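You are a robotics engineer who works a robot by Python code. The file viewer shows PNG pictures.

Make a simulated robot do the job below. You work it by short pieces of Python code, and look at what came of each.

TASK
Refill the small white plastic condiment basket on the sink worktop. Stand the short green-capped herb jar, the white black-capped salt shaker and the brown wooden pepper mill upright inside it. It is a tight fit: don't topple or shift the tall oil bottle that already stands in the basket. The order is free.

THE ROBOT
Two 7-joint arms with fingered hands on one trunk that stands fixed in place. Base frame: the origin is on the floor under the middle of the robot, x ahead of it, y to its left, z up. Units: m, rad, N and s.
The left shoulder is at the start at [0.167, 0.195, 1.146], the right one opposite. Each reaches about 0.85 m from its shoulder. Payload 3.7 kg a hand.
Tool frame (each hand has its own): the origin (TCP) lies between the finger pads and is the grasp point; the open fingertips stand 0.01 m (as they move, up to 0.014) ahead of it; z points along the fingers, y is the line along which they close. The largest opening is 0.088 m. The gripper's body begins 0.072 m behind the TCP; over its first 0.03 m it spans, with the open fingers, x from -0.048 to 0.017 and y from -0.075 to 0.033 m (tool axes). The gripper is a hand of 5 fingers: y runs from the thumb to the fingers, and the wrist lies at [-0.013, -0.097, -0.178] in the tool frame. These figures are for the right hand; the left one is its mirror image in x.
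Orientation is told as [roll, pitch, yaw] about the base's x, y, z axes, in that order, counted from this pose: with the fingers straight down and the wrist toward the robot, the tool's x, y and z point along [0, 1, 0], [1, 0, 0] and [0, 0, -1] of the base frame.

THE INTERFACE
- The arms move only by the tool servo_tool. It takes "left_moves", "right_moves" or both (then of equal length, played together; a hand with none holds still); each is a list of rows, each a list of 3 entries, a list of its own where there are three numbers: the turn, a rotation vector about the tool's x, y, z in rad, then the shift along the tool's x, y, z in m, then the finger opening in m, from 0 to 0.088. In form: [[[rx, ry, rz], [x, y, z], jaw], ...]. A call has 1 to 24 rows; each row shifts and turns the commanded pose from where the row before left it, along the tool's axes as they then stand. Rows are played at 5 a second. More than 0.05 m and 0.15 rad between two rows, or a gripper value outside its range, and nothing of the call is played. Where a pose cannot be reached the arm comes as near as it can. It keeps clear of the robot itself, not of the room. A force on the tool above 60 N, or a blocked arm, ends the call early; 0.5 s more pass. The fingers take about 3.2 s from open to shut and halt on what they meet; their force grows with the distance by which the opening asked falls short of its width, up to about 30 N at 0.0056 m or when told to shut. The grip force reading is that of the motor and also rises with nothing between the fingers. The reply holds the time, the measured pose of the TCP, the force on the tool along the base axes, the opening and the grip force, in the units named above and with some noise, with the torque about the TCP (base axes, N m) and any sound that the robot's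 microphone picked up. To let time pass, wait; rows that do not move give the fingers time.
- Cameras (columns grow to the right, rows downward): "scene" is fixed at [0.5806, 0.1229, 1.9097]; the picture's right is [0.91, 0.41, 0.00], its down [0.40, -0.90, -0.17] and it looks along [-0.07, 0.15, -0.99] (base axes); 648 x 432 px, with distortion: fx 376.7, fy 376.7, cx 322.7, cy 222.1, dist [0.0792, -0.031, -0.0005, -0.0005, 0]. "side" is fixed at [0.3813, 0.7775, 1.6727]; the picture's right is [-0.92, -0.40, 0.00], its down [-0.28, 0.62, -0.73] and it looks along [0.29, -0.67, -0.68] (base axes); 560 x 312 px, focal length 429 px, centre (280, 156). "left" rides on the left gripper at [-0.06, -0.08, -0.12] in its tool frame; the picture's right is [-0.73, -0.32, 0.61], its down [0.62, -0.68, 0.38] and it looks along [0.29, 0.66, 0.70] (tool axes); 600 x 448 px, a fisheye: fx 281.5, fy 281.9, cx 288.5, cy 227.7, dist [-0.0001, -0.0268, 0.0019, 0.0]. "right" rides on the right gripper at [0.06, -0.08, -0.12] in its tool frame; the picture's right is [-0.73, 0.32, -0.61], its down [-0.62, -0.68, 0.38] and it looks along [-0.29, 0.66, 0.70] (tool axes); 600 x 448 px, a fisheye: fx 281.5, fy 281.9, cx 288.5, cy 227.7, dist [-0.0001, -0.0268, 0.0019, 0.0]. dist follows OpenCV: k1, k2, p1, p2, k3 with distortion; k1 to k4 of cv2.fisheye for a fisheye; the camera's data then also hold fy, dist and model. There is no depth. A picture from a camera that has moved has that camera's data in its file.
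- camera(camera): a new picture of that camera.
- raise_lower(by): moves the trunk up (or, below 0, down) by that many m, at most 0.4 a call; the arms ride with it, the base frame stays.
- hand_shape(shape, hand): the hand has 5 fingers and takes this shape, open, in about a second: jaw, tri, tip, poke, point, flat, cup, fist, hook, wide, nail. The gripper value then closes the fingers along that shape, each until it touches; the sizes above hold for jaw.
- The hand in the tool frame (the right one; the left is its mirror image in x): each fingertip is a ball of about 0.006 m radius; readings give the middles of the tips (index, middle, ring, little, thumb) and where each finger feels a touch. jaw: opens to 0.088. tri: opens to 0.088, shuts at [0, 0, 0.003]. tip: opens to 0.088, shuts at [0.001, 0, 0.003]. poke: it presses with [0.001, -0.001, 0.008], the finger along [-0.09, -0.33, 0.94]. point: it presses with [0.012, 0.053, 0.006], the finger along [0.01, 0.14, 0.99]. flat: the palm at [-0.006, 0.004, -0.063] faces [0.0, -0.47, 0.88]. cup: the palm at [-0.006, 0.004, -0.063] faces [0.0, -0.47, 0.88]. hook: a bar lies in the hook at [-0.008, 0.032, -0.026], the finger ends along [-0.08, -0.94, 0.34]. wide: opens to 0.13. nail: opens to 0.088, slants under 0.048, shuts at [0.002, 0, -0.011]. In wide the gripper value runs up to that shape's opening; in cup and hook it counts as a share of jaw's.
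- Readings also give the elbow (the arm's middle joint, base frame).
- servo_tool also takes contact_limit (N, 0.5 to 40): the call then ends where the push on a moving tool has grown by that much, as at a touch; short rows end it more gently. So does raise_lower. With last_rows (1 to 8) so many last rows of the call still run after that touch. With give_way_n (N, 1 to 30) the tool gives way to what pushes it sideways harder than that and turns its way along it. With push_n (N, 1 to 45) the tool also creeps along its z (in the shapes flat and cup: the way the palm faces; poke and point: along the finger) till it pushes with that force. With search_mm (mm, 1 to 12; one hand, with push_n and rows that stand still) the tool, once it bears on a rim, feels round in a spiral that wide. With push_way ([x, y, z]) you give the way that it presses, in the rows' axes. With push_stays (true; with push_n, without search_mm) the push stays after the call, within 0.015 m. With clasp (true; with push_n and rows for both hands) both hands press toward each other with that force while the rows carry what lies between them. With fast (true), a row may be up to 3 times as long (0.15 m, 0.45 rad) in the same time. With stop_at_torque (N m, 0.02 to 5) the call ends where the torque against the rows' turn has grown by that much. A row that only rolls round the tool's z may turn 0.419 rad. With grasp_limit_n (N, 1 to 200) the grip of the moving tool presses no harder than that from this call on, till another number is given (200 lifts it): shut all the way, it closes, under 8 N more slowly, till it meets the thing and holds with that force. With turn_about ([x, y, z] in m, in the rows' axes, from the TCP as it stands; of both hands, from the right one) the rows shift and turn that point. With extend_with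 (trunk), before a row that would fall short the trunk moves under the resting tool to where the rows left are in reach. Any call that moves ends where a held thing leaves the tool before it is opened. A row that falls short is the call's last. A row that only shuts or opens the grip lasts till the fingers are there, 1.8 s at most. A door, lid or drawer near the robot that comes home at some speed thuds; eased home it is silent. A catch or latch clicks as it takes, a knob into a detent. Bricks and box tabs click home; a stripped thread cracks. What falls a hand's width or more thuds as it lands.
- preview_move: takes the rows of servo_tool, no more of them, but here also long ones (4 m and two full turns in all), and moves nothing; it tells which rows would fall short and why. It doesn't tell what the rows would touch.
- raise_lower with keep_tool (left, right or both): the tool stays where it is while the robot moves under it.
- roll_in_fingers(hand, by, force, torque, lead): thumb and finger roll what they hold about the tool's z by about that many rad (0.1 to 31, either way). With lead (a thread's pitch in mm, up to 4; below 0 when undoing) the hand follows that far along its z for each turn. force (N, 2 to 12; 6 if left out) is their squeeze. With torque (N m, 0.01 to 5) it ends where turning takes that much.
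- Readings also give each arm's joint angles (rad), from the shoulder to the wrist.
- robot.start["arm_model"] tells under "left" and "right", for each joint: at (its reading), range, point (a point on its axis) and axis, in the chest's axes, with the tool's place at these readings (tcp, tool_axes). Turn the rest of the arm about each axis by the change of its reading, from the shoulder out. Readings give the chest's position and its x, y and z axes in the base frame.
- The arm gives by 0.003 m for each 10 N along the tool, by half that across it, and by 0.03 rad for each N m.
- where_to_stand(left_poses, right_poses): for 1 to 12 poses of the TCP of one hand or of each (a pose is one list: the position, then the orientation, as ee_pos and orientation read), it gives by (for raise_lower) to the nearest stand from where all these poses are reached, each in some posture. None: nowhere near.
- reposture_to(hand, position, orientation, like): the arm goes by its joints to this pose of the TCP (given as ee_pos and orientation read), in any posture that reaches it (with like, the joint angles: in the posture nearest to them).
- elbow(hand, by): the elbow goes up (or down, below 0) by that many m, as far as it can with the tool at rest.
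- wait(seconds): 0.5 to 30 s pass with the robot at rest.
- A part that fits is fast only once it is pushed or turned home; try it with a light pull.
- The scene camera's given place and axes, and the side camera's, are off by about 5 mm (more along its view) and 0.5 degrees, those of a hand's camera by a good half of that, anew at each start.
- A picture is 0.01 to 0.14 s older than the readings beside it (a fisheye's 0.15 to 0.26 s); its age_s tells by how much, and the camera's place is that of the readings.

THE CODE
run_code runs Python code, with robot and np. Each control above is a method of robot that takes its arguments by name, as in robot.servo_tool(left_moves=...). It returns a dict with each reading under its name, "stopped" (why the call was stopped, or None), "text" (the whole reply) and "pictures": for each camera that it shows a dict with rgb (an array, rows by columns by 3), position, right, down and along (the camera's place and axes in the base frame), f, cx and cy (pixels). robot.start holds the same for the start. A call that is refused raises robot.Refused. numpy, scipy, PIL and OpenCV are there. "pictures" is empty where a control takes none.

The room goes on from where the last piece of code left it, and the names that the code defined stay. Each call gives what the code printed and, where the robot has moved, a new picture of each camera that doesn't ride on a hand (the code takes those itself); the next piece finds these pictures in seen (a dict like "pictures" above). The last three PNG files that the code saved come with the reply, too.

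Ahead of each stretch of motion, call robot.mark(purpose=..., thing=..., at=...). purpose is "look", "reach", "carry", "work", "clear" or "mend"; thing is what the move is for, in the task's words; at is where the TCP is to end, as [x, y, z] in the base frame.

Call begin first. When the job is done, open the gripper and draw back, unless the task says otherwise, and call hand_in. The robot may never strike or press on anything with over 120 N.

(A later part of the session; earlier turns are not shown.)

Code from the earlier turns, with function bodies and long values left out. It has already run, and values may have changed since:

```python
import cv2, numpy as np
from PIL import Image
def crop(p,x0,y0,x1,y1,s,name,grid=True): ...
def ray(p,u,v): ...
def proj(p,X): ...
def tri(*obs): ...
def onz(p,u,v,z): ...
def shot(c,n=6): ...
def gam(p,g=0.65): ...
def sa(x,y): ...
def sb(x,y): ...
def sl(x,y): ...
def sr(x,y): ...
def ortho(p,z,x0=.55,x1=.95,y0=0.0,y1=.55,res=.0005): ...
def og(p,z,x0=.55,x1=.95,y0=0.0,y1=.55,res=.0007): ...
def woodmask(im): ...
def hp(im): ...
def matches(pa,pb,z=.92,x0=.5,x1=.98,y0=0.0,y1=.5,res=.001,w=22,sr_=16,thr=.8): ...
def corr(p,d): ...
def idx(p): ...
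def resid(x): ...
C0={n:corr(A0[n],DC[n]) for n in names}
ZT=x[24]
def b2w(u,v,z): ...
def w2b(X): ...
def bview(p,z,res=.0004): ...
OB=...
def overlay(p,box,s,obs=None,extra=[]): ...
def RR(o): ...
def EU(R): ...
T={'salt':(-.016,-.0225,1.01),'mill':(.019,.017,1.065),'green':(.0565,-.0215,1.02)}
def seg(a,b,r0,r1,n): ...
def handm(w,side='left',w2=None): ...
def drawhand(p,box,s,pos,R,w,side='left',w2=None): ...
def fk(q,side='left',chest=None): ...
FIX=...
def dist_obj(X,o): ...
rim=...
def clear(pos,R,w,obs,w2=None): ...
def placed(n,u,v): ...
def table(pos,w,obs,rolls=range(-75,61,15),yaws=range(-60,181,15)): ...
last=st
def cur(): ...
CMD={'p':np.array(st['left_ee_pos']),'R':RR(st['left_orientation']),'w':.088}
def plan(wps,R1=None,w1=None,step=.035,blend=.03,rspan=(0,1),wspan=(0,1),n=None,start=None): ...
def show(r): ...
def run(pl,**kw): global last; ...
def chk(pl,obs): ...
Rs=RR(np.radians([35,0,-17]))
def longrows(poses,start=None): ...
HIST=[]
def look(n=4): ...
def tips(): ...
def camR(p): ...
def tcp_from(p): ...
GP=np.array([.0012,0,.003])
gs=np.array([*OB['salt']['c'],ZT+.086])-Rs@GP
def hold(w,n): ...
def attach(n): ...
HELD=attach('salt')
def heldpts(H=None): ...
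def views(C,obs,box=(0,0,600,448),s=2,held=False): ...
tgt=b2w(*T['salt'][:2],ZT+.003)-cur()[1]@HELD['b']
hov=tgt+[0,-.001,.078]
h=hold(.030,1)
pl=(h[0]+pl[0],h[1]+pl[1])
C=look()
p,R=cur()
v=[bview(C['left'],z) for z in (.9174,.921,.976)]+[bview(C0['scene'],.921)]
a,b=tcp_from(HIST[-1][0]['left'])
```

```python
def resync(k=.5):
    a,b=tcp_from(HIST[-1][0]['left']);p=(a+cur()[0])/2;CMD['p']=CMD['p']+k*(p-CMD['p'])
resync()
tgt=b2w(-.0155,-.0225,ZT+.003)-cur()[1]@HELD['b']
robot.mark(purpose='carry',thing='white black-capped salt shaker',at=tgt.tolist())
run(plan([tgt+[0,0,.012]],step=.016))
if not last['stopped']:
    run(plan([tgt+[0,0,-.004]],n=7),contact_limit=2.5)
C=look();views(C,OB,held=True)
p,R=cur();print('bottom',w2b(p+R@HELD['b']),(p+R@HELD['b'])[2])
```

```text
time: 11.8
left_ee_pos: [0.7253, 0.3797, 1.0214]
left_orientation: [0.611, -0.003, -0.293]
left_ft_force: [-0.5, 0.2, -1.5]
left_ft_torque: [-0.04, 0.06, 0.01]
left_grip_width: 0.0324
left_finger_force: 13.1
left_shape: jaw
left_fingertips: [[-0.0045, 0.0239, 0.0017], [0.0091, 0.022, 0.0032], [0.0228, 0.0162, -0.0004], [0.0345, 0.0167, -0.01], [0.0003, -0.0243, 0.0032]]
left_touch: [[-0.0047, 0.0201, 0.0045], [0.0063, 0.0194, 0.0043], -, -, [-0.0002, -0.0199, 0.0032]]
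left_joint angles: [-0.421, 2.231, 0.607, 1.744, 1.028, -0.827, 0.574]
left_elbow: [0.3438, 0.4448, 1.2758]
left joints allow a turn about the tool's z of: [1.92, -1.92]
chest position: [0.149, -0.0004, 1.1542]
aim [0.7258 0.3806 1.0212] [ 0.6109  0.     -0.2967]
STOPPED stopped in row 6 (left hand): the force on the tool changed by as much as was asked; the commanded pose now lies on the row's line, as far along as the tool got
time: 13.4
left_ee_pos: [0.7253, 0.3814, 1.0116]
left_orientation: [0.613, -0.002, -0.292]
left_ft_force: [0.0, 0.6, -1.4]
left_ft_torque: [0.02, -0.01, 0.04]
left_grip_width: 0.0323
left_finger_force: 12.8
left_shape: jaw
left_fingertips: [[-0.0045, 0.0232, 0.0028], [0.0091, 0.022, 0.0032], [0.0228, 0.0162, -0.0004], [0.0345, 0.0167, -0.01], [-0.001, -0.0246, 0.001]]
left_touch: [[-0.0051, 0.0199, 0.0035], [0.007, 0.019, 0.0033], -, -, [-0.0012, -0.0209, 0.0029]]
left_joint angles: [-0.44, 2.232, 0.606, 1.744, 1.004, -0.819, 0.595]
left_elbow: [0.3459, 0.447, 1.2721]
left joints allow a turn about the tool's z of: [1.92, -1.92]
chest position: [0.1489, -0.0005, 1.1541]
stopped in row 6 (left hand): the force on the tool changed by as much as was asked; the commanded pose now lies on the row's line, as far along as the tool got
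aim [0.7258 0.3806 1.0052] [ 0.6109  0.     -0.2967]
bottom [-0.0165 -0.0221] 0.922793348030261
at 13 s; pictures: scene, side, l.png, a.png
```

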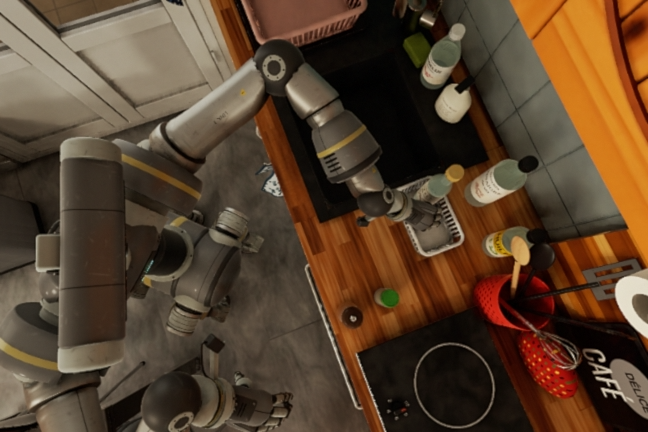

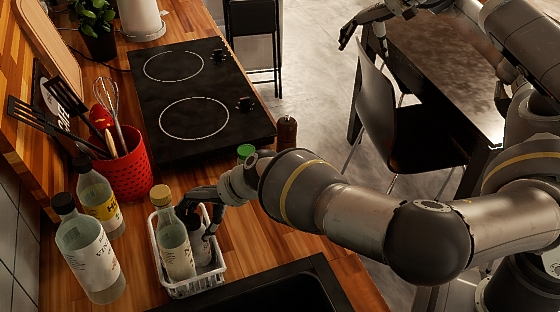

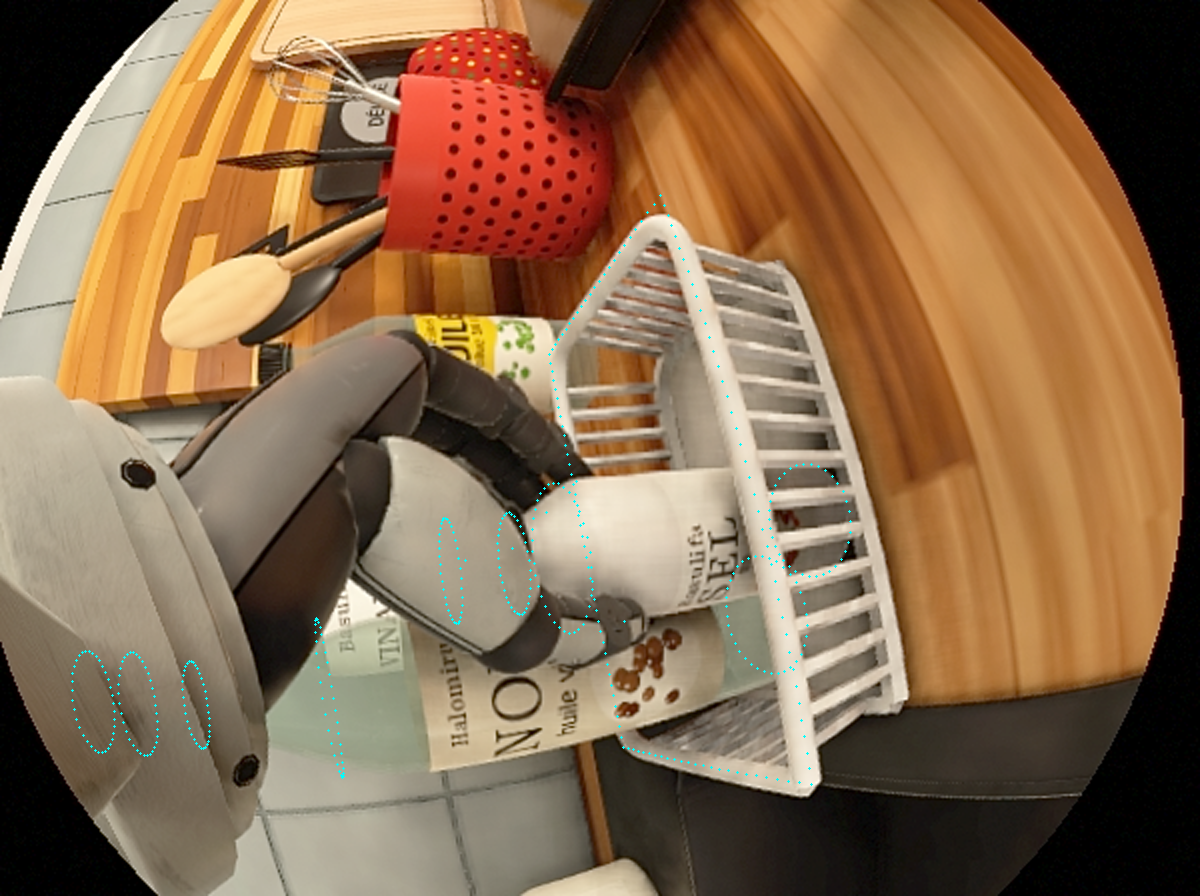

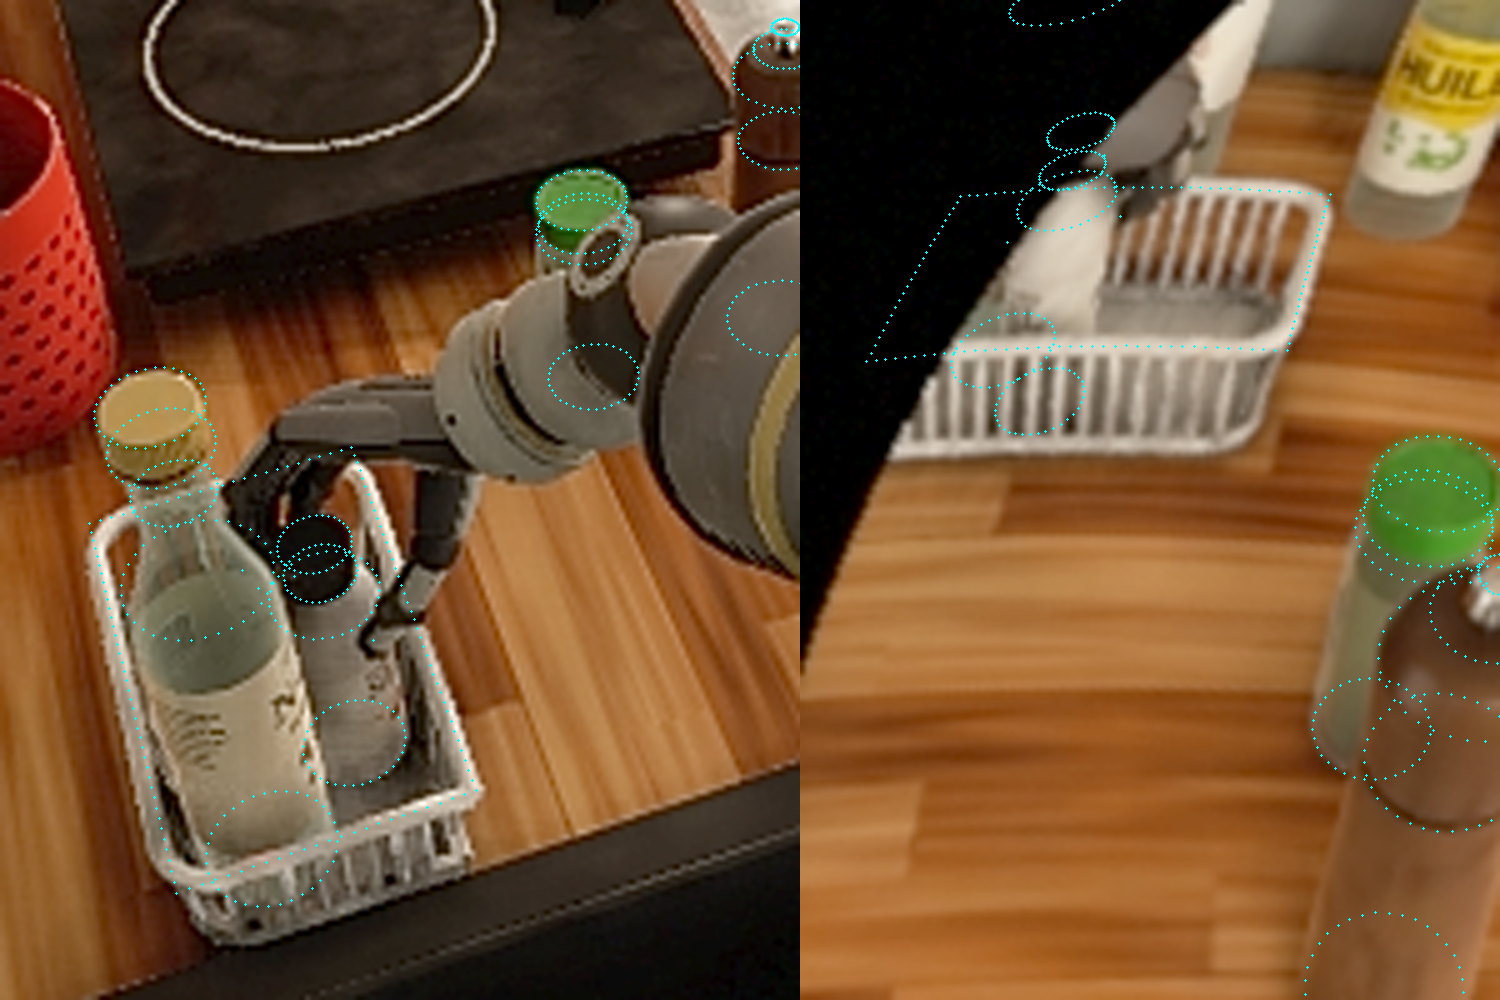

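```python
p,R=cur();OB['salt']['c']=(p+R@HELD['b'])[:2];OB['salt']['z']=ZT+.004
Rg0=RR(np.radians([0,0,-22]))
gg=np.array([*(OB['green']['c']+[.0003,-.0004]),ZT+.086])-Rg0@GP
robot.mark(purpose='clear',thing='white black-capped salt shaker',at=(p+[-.003,-.012,.07]).tolist())
pl=plan([CMD['p']+[0,0,-.0006]],n=1,w1=.056);h=hold(.056,1)
run((pl[0]+h[0],pl[1]+pl[1]))
pl=plan([CMD['p']+[-.003,-.012,.075],gg+[0,.01,.09],gg+[0,0,.052]],Rg0,.062,blend=.035,rspan=(.27,.88),wspan=(.3,.8))
chk(pl,{k:v for k,v in {**OB,**FIX}.items() if k!='salt'});print([round(clear(p,R,w,{'salt':OB['salt']})[0],3) for p,R,w in pl[1]])
print(robot.preview_move(left_moves=pl[0])['text'])
```

```text
time: 15.0
left_ee_pos: [0.7262, 0.3816, 1.0109]
left_orientation: [0.612, -0.002, -0.293]
left_ft_force: [-1.6, -0.3, 0.5]
left_ft_torque: [0.01, -0.03, 0.04]
left_grip_width: 0.0557
left_finger_force: 0.1
left_shape: jaw
left_fingertips: [[-0.0069, 0.034, 0.0044], [0.0091, 0.0345, 0.0027], [0.0231, 0.0345, 0.0], [0.0353, 0.0362, -0.0101], [-0.0001, -0.0344, 0.002]]
left_joint angles: [-0.443, 2.231, 0.606, 1.744, 1.0, -0.817, 0.599]
left_elbow: [0.3477, 0.4466, 1.2723]
left joints allow a turn about the tool's z of: [1.92, -1.92]
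chest position: [0.1489, -0.0005, 1.1541]
aim [0.7253 0.3814 1.011 ] [ 0.613 -0.002 -0.292]
min clearance (np.float64(0.02292595725487631), 'oil', 0) rows 13
[np.float64(0.007), np.float64(0.009), np.float64(0.014), np.float64(0.027), np.float64(0.046), np.float64(0.068), np.float64(0.097), np.float64(0.118), np.float64(0.131), np.float64(0.144), np.float64(0.144), np.float64(0.138), np.float64(0.135)]
every row is in reach
left fingertips at the last pose, as now bent (base frame): [[0.759, 0.137, 1.055], [0.765, 0.151, 1.056], [0.77, 0.164, 1.059], [0.777, 0.175, 1.069], [0.698, 0.169, 1.057]]
at 15 s; pictures: scene, side
```

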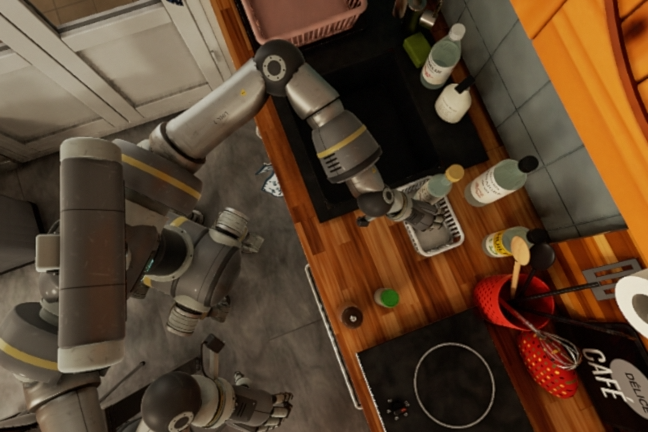

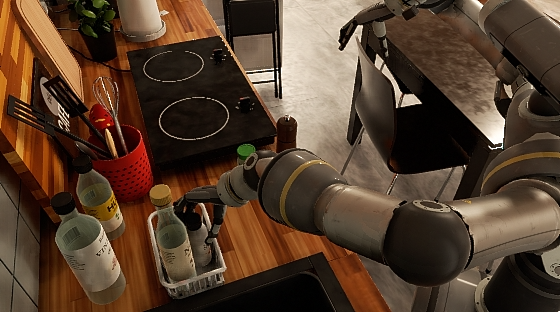

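```python
robot.mark(purpose='reach',thing='short green-capped herb jar',at=gg.tolist())
pl=plan([CMD['p']+[-.003,-.012,.075],gg+[0,.01,.09],gg+[0,0,.052]],Rg0,.062,blend=.035,rspan=(.27,.92),wspan=(.3,.8),n=16)
run(pl)
C=look();views(C,OB)
```

```text
time: 19.3
left_ee_pos: [0.7322, 0.155, 1.0589]
left_orientation: [0.002, 0.001, -0.389]
left_ft_force: [-0.1, -0.1, 0.2]
left_ft_torque: [0.01, -0.04, 0.01]
left_grip_width: 0.0616
left_finger_force: 0.0
left_shape: jaw
left_fingertips: [[-0.005, 0.0357, 0.0042], [0.0097, 0.0372, 0.0025], [0.0224, 0.0374, -0.0003], [0.0351, 0.0373, -0.0108], [0.0002, -0.0376, 0.0016]]
left_joint angles: [-0.59, 2.445, 0.99, 1.604, 1.712, -0.796, 0.49]
left_elbow: [0.4019, 0.3875, 1.2788]
left joints allow a turn about the tool's z of: [1.222, -0.873]
chest position: [0.1487, -0.0005, 1.1545]
aim [0.7305 0.1562 1.0584] [-0.     0.    -0.384]
at 19 s; pictures: scene, side, l.png, a.png
```

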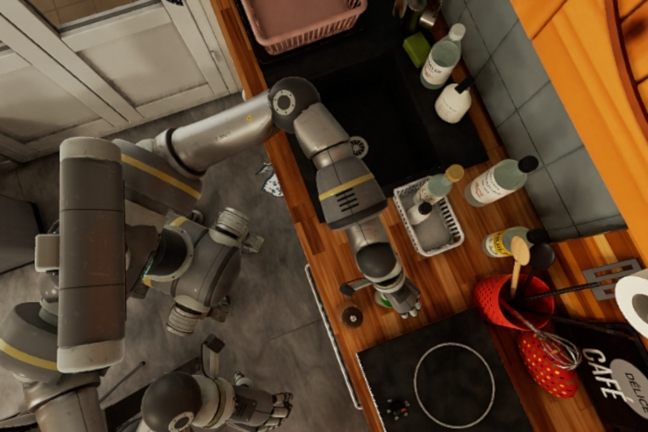

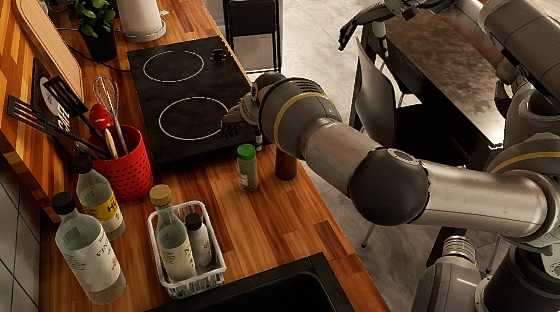

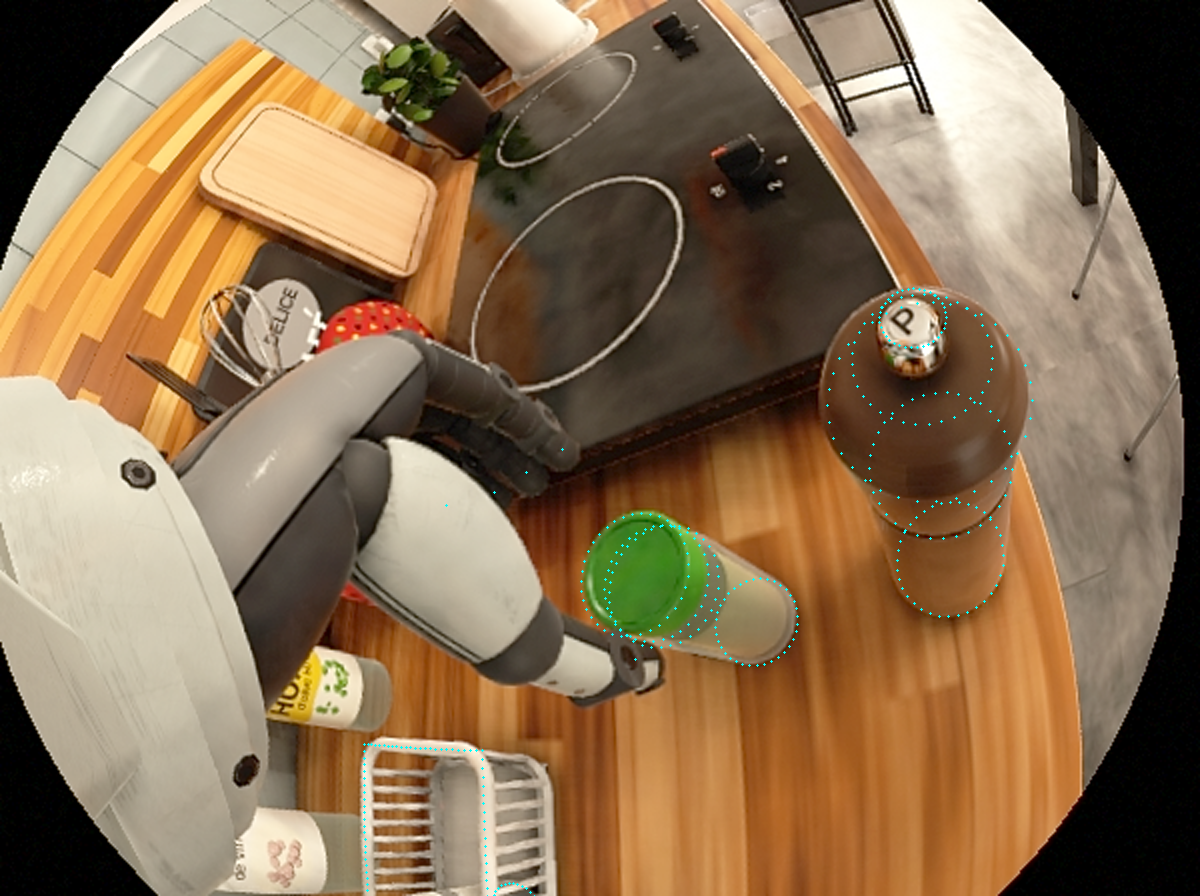

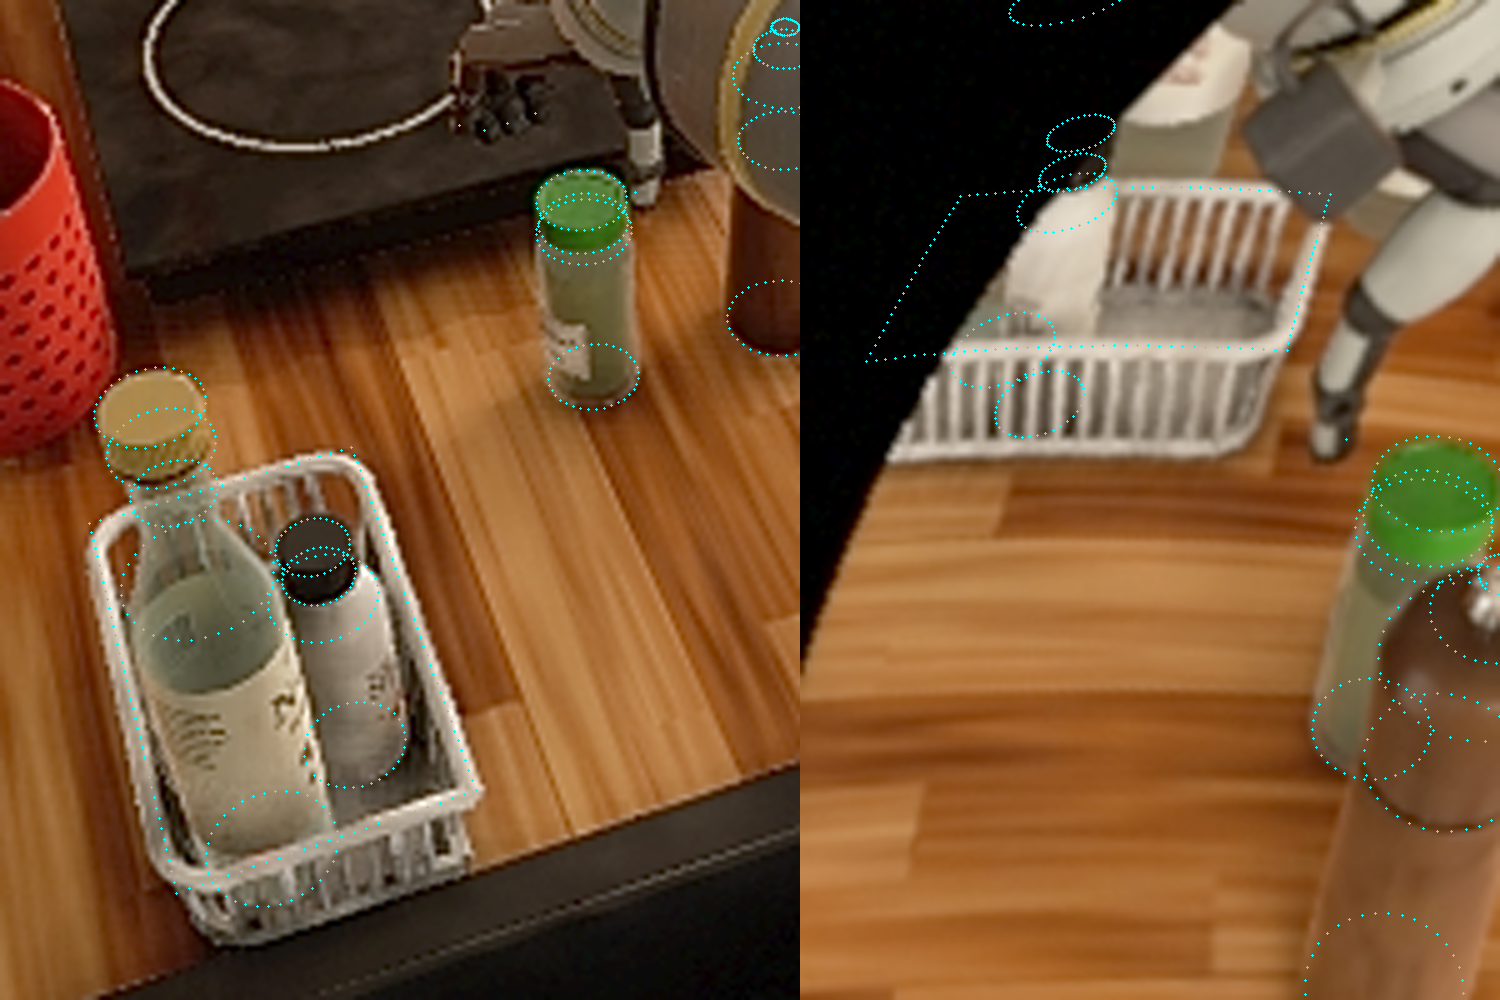

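```python
resync(.8)
gg=np.array([*OB['green']['c'],ZT+.086])-Rg0@np.array([.0015,0,.003])
robot.mark(purpose='reach',thing='short green-capped herb jar',at=gg.tolist())
pl=plan([gg],w1=.058,n=6);chk(pl,{'mill':OB['mill']})
run(pl)
if np.linalg.norm(cur()[0]-gg)<.004 and not last['stopped']:
    run(hold(.031,2),grasp_limit_n=15)
C=look();views(C,OB)
```

```text
min clearance (np.float64(0.03496693600318267), 'mill', 5) rows 6
time: 21.0
left_ee_pos: [0.7293, 0.156, 1.0077]
left_orientation: [0.002, 0.001, -0.389]
left_ft_force: [-0.2, 0.4, -0.4]
left_ft_torque: [-0.02, -0.01, 0.0]
left_grip_width: 0.0588
left_finger_force: 0.1
left_shape: jaw
left_fingertips: [[-0.005, 0.0357, 0.0042], [0.0095, 0.035, 0.0031], [0.0235, 0.0354, 0.0003], [0.0352, 0.035, -0.0102], [-0.0005, -0.0359, 0.0021]]
left_joint angles: [-0.649, 2.447, 0.93, 1.642, 1.607, -0.695, 0.574]
left_elbow: [0.4129, 0.3913, 1.2638]
left joints allow a turn about the tool's z of: [1.222, -1.047]
chest position: [0.1475, -0.0007, 1.1542]
aim [0.73   0.1563 1.0064] [-0.     0.    -0.384]
time: 22.9
left_ee_pos: [0.7302, 0.1579, 1.0076]
left_orientation: [0.002, 0.001, -0.389]
left_ft_force: [-0.8, 0.6, 0.9]
left_mean force: [0.2, -0.3, 0.06]
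left_ft_torque: [0.0, 0.01, -0.02]
left_grip_width: 0.0369
left_finger_force: 10.3
left_shape: jaw
left_fingertips: [[-0.0043, 0.0255, 0.0032], [0.0097, 0.0246, 0.0033], [0.0228, 0.0198, 0.0003], [0.0364, 0.0201, -0.01], [-0.0006, -0.0241, 0.0022]]
left_touch: [[-0.0039, 0.021, 0.0033], [0.009, 0.0222, 0.0031], -, -, [0.0002, -0.0202, 0.0025]]
left_joint angles: [-0.651, 2.447, 0.929, 1.642, 1.607, -0.693, 0.572]
left_elbow: [0.4092, 0.3895, 1.2659]
left joints allow a turn about the tool's z of: [1.222, -1.047]
chest position: [0.1474, -0.0008, 1.1543]
aim [0.73   0.1563 1.0064] [-0.     0.    -0.384]
at 23 s; pictures: scene, side, l.png, a.png
```

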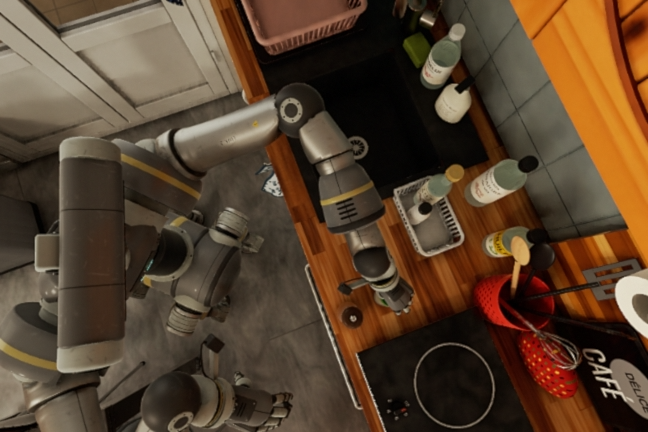

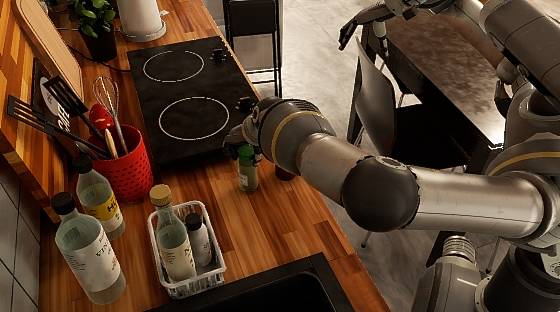

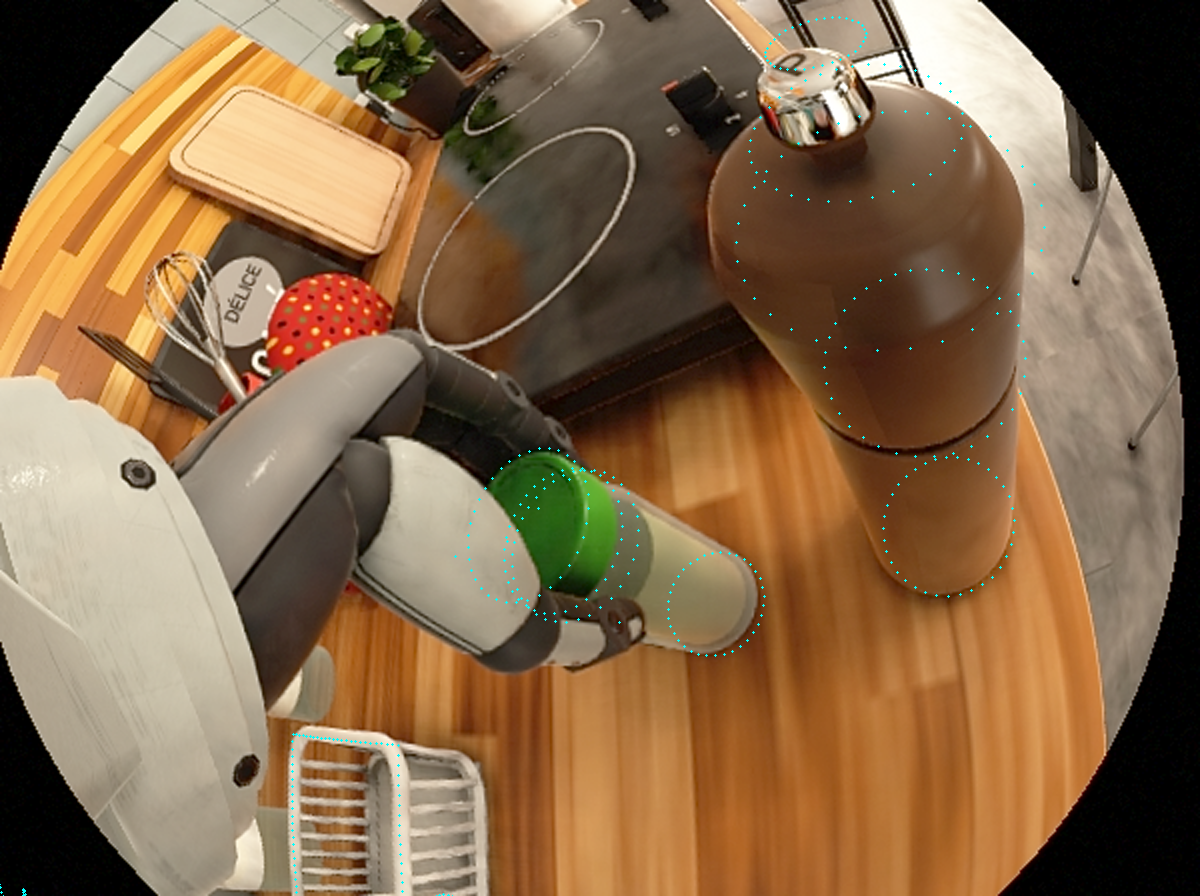

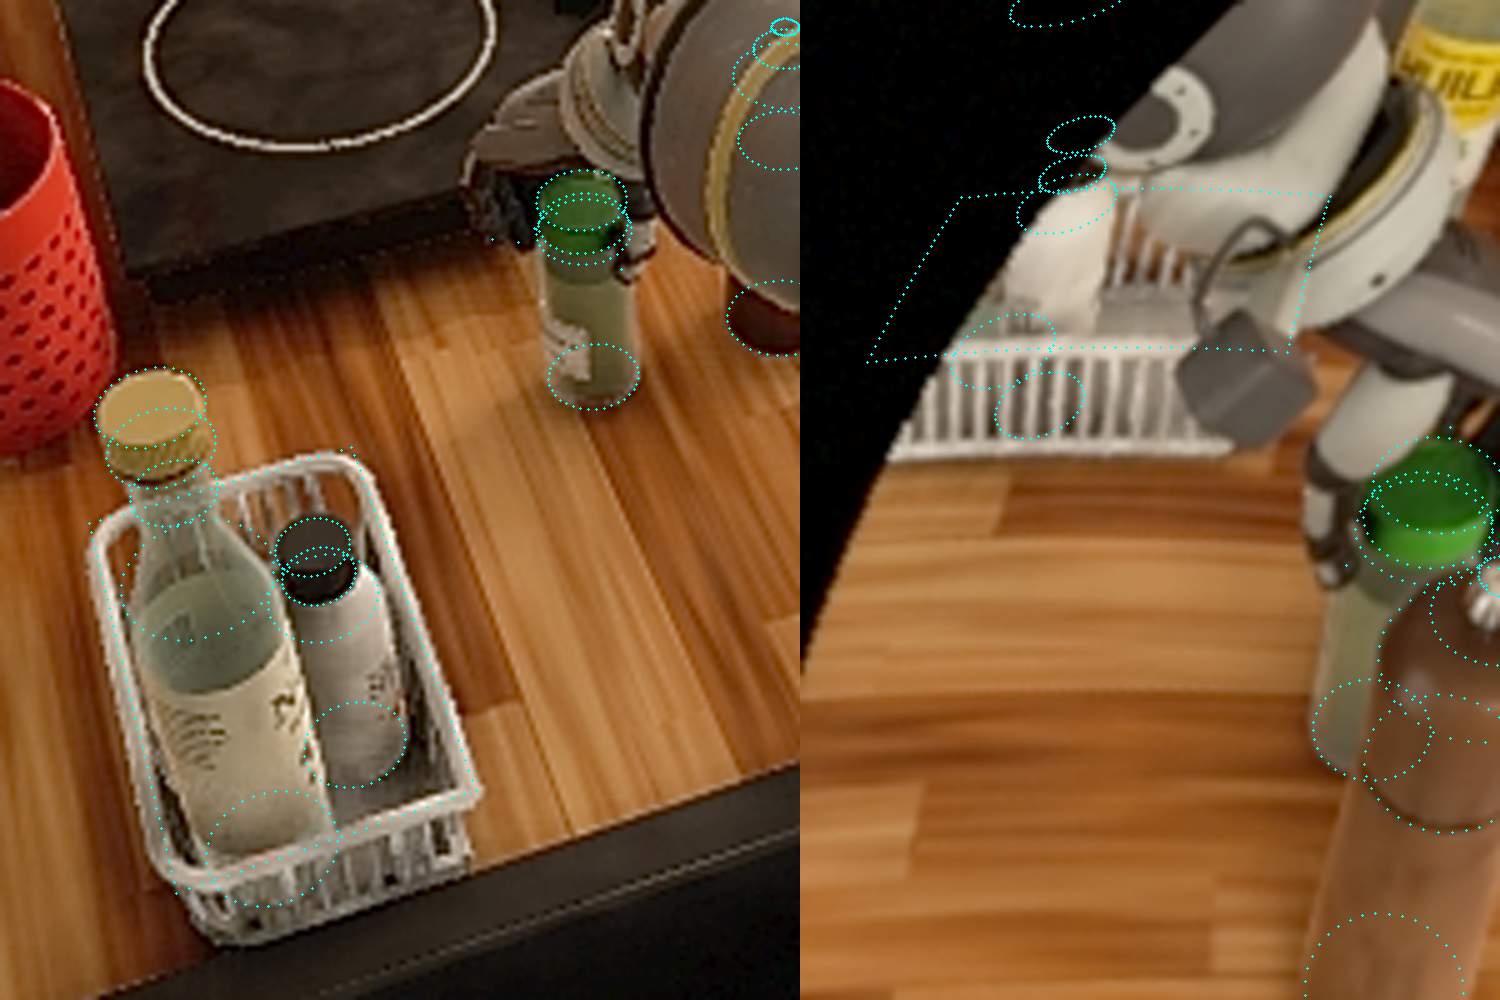

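```python
a,b=tcp_from(HIST[-1][0]['left']);print(a,EU(b))
a,b=tcp_from(HIST[-2][0]['left']);print(a,EU(b))
i0=overlay(C0['right'],(80,70,180,220),6,{});i1=overlay(C['right'],(80,70,180,220),6,{})
Image.fromarray(np.hstack([i0,i1])).save('c.png')
HELD=attach('green');print(HELD)
Rg1=RR(np.radians([0,0,10]))
tgt=b2w(.057,-.021,ZT+.004)-Rg1@HELD['b']
hov=tgt+[0,0,.076]
pl=plan([CMD['p']+[0,0,.088],hov],Rg1,blend=.04,step=.035,rspan=(.25,.9))
chk(pl,{k:v for k,v in {**OB,**FIX}.items() if k!='green'})
print(robot.preview_move(left_moves=pl[0])['text'])
```

```text
[0.7291 0.157  1.0071] [-0.     0.002 -0.392]
[0.7291 0.1559 1.0586] [ 0.0012  0.0027 -0.3912]
{'n': 'green', 'b': array([-0.0002,  0.0005,  0.0902]), 'a': array([ 0.002, -0.001, -1.   ])}
min clearance (np.float64(0.03830297969112277), 'mill', 0) rows 11
every row is in reach
left fingertips at the last pose, as now bent (base frame): [[0.804, 0.333, 1.085], [0.801, 0.348, 1.085], [0.793, 0.36, 1.088], [0.792, 0.373, 1.098], [0.755, 0.33, 1.086]]
at 23 s; pictures: scene, side, c.png
```

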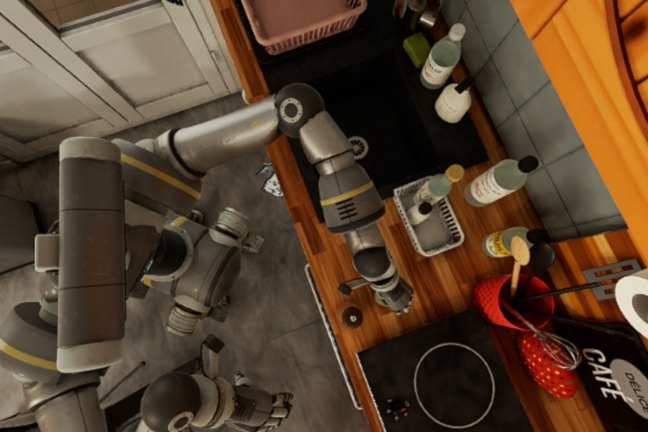

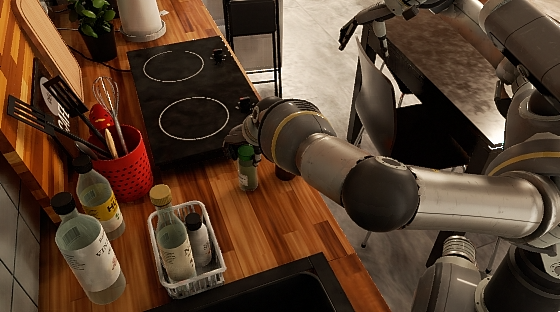

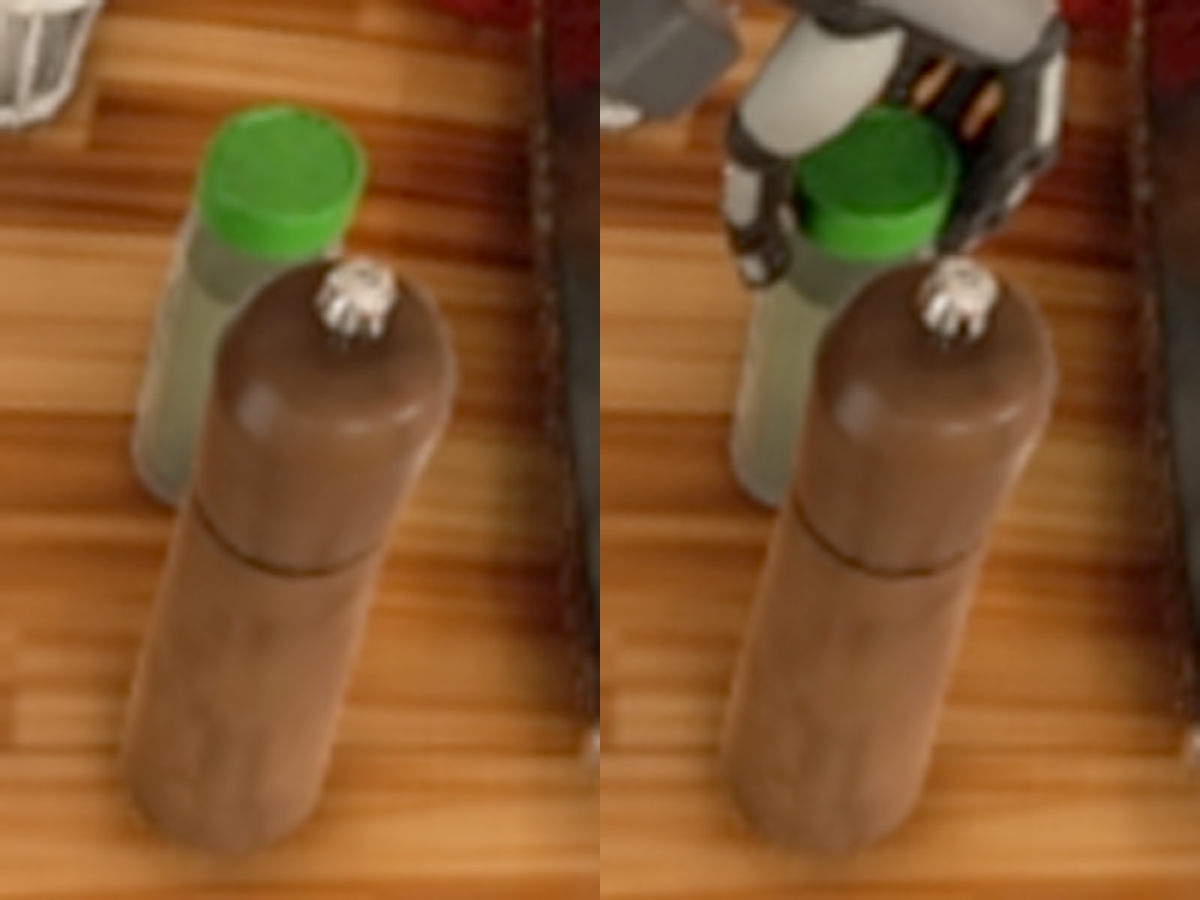

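```python
HELD['b']=np.array([.0008,.0006,.090])
tgt=b2w(.057,-.021,ZT+.004)-Rg1@HELD['b'];hov=tgt+[0,0,.076]
robot.mark(purpose='carry',thing='short green-capped herb jar',at=tgt.tolist())
run(plan([CMD['p']+[0,0,.088],hov],Rg1,blend=.04,rspan=(.25,.95),n=13))
C=look();views(C,OB,held=True)
def bottom():
    p,R=cur();a,b=tcp_from(HIST[-1][0]['left']);c,d=CMD['p'],CMD['R']
    for p_,R_ in [(p,R),(a,b),(c,d)]: X=p_+R_@HELD['b'];print('bottom',w2b(X),round(X[2],4))
bottom()
v=[bview(C['left'],z) for z in (.9174,.9215,.976)]+[bview(C['scene'],.976)]
Image.fromarray(np.vstack([np.hstack(v[:2]),np.hstack(v[2:])])).save('b.png')
```

```text
time: 25.9
left_ee_pos: [0.7779, 0.3315, 1.0874]
left_orientation: [0.0, 0.005, 0.164]
left_ft_force: [0.2, -0.6, -1.7]
left_ft_torque: [-0.03, 0.02, 0.01]
left_grip_width: 0.0342
left_finger_force: 15.1
left_shape: jaw
left_fingertips: [[-0.0043, 0.0255, 0.0032], [0.009, 0.026, 0.004], [0.0228, 0.0198, 0.0003], [0.0364, 0.0201, -0.01], [-0.0002, -0.0235, 0.0027]]
left_touch: [[-0.0041, 0.0222, 0.0042], [0.0095, 0.0221, 0.0045], -, -, [0.0015, -0.0197, 0.002]]
left_joint angles: [-0.531, 2.37, 0.86, 1.306, 1.681, -0.935, 0.658]
left_elbow: [0.3852, 0.4092, 1.2786]
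left joints allow a turn about the tool's z of: [1.222, -1.047]
chest position: [0.1485, 0.0006, 1.1534]
aim [0.7783 0.3328 1.0874] [0.     0.     0.1745]
bottom [ 0.0574 -0.0225] 0.9974
bottom [ 0.0554 -0.0203] 0.9975
bottom [ 0.057 -0.021] 0.9974
at 26 s; pictures: scene, side, l.png, a.png, b.png
```

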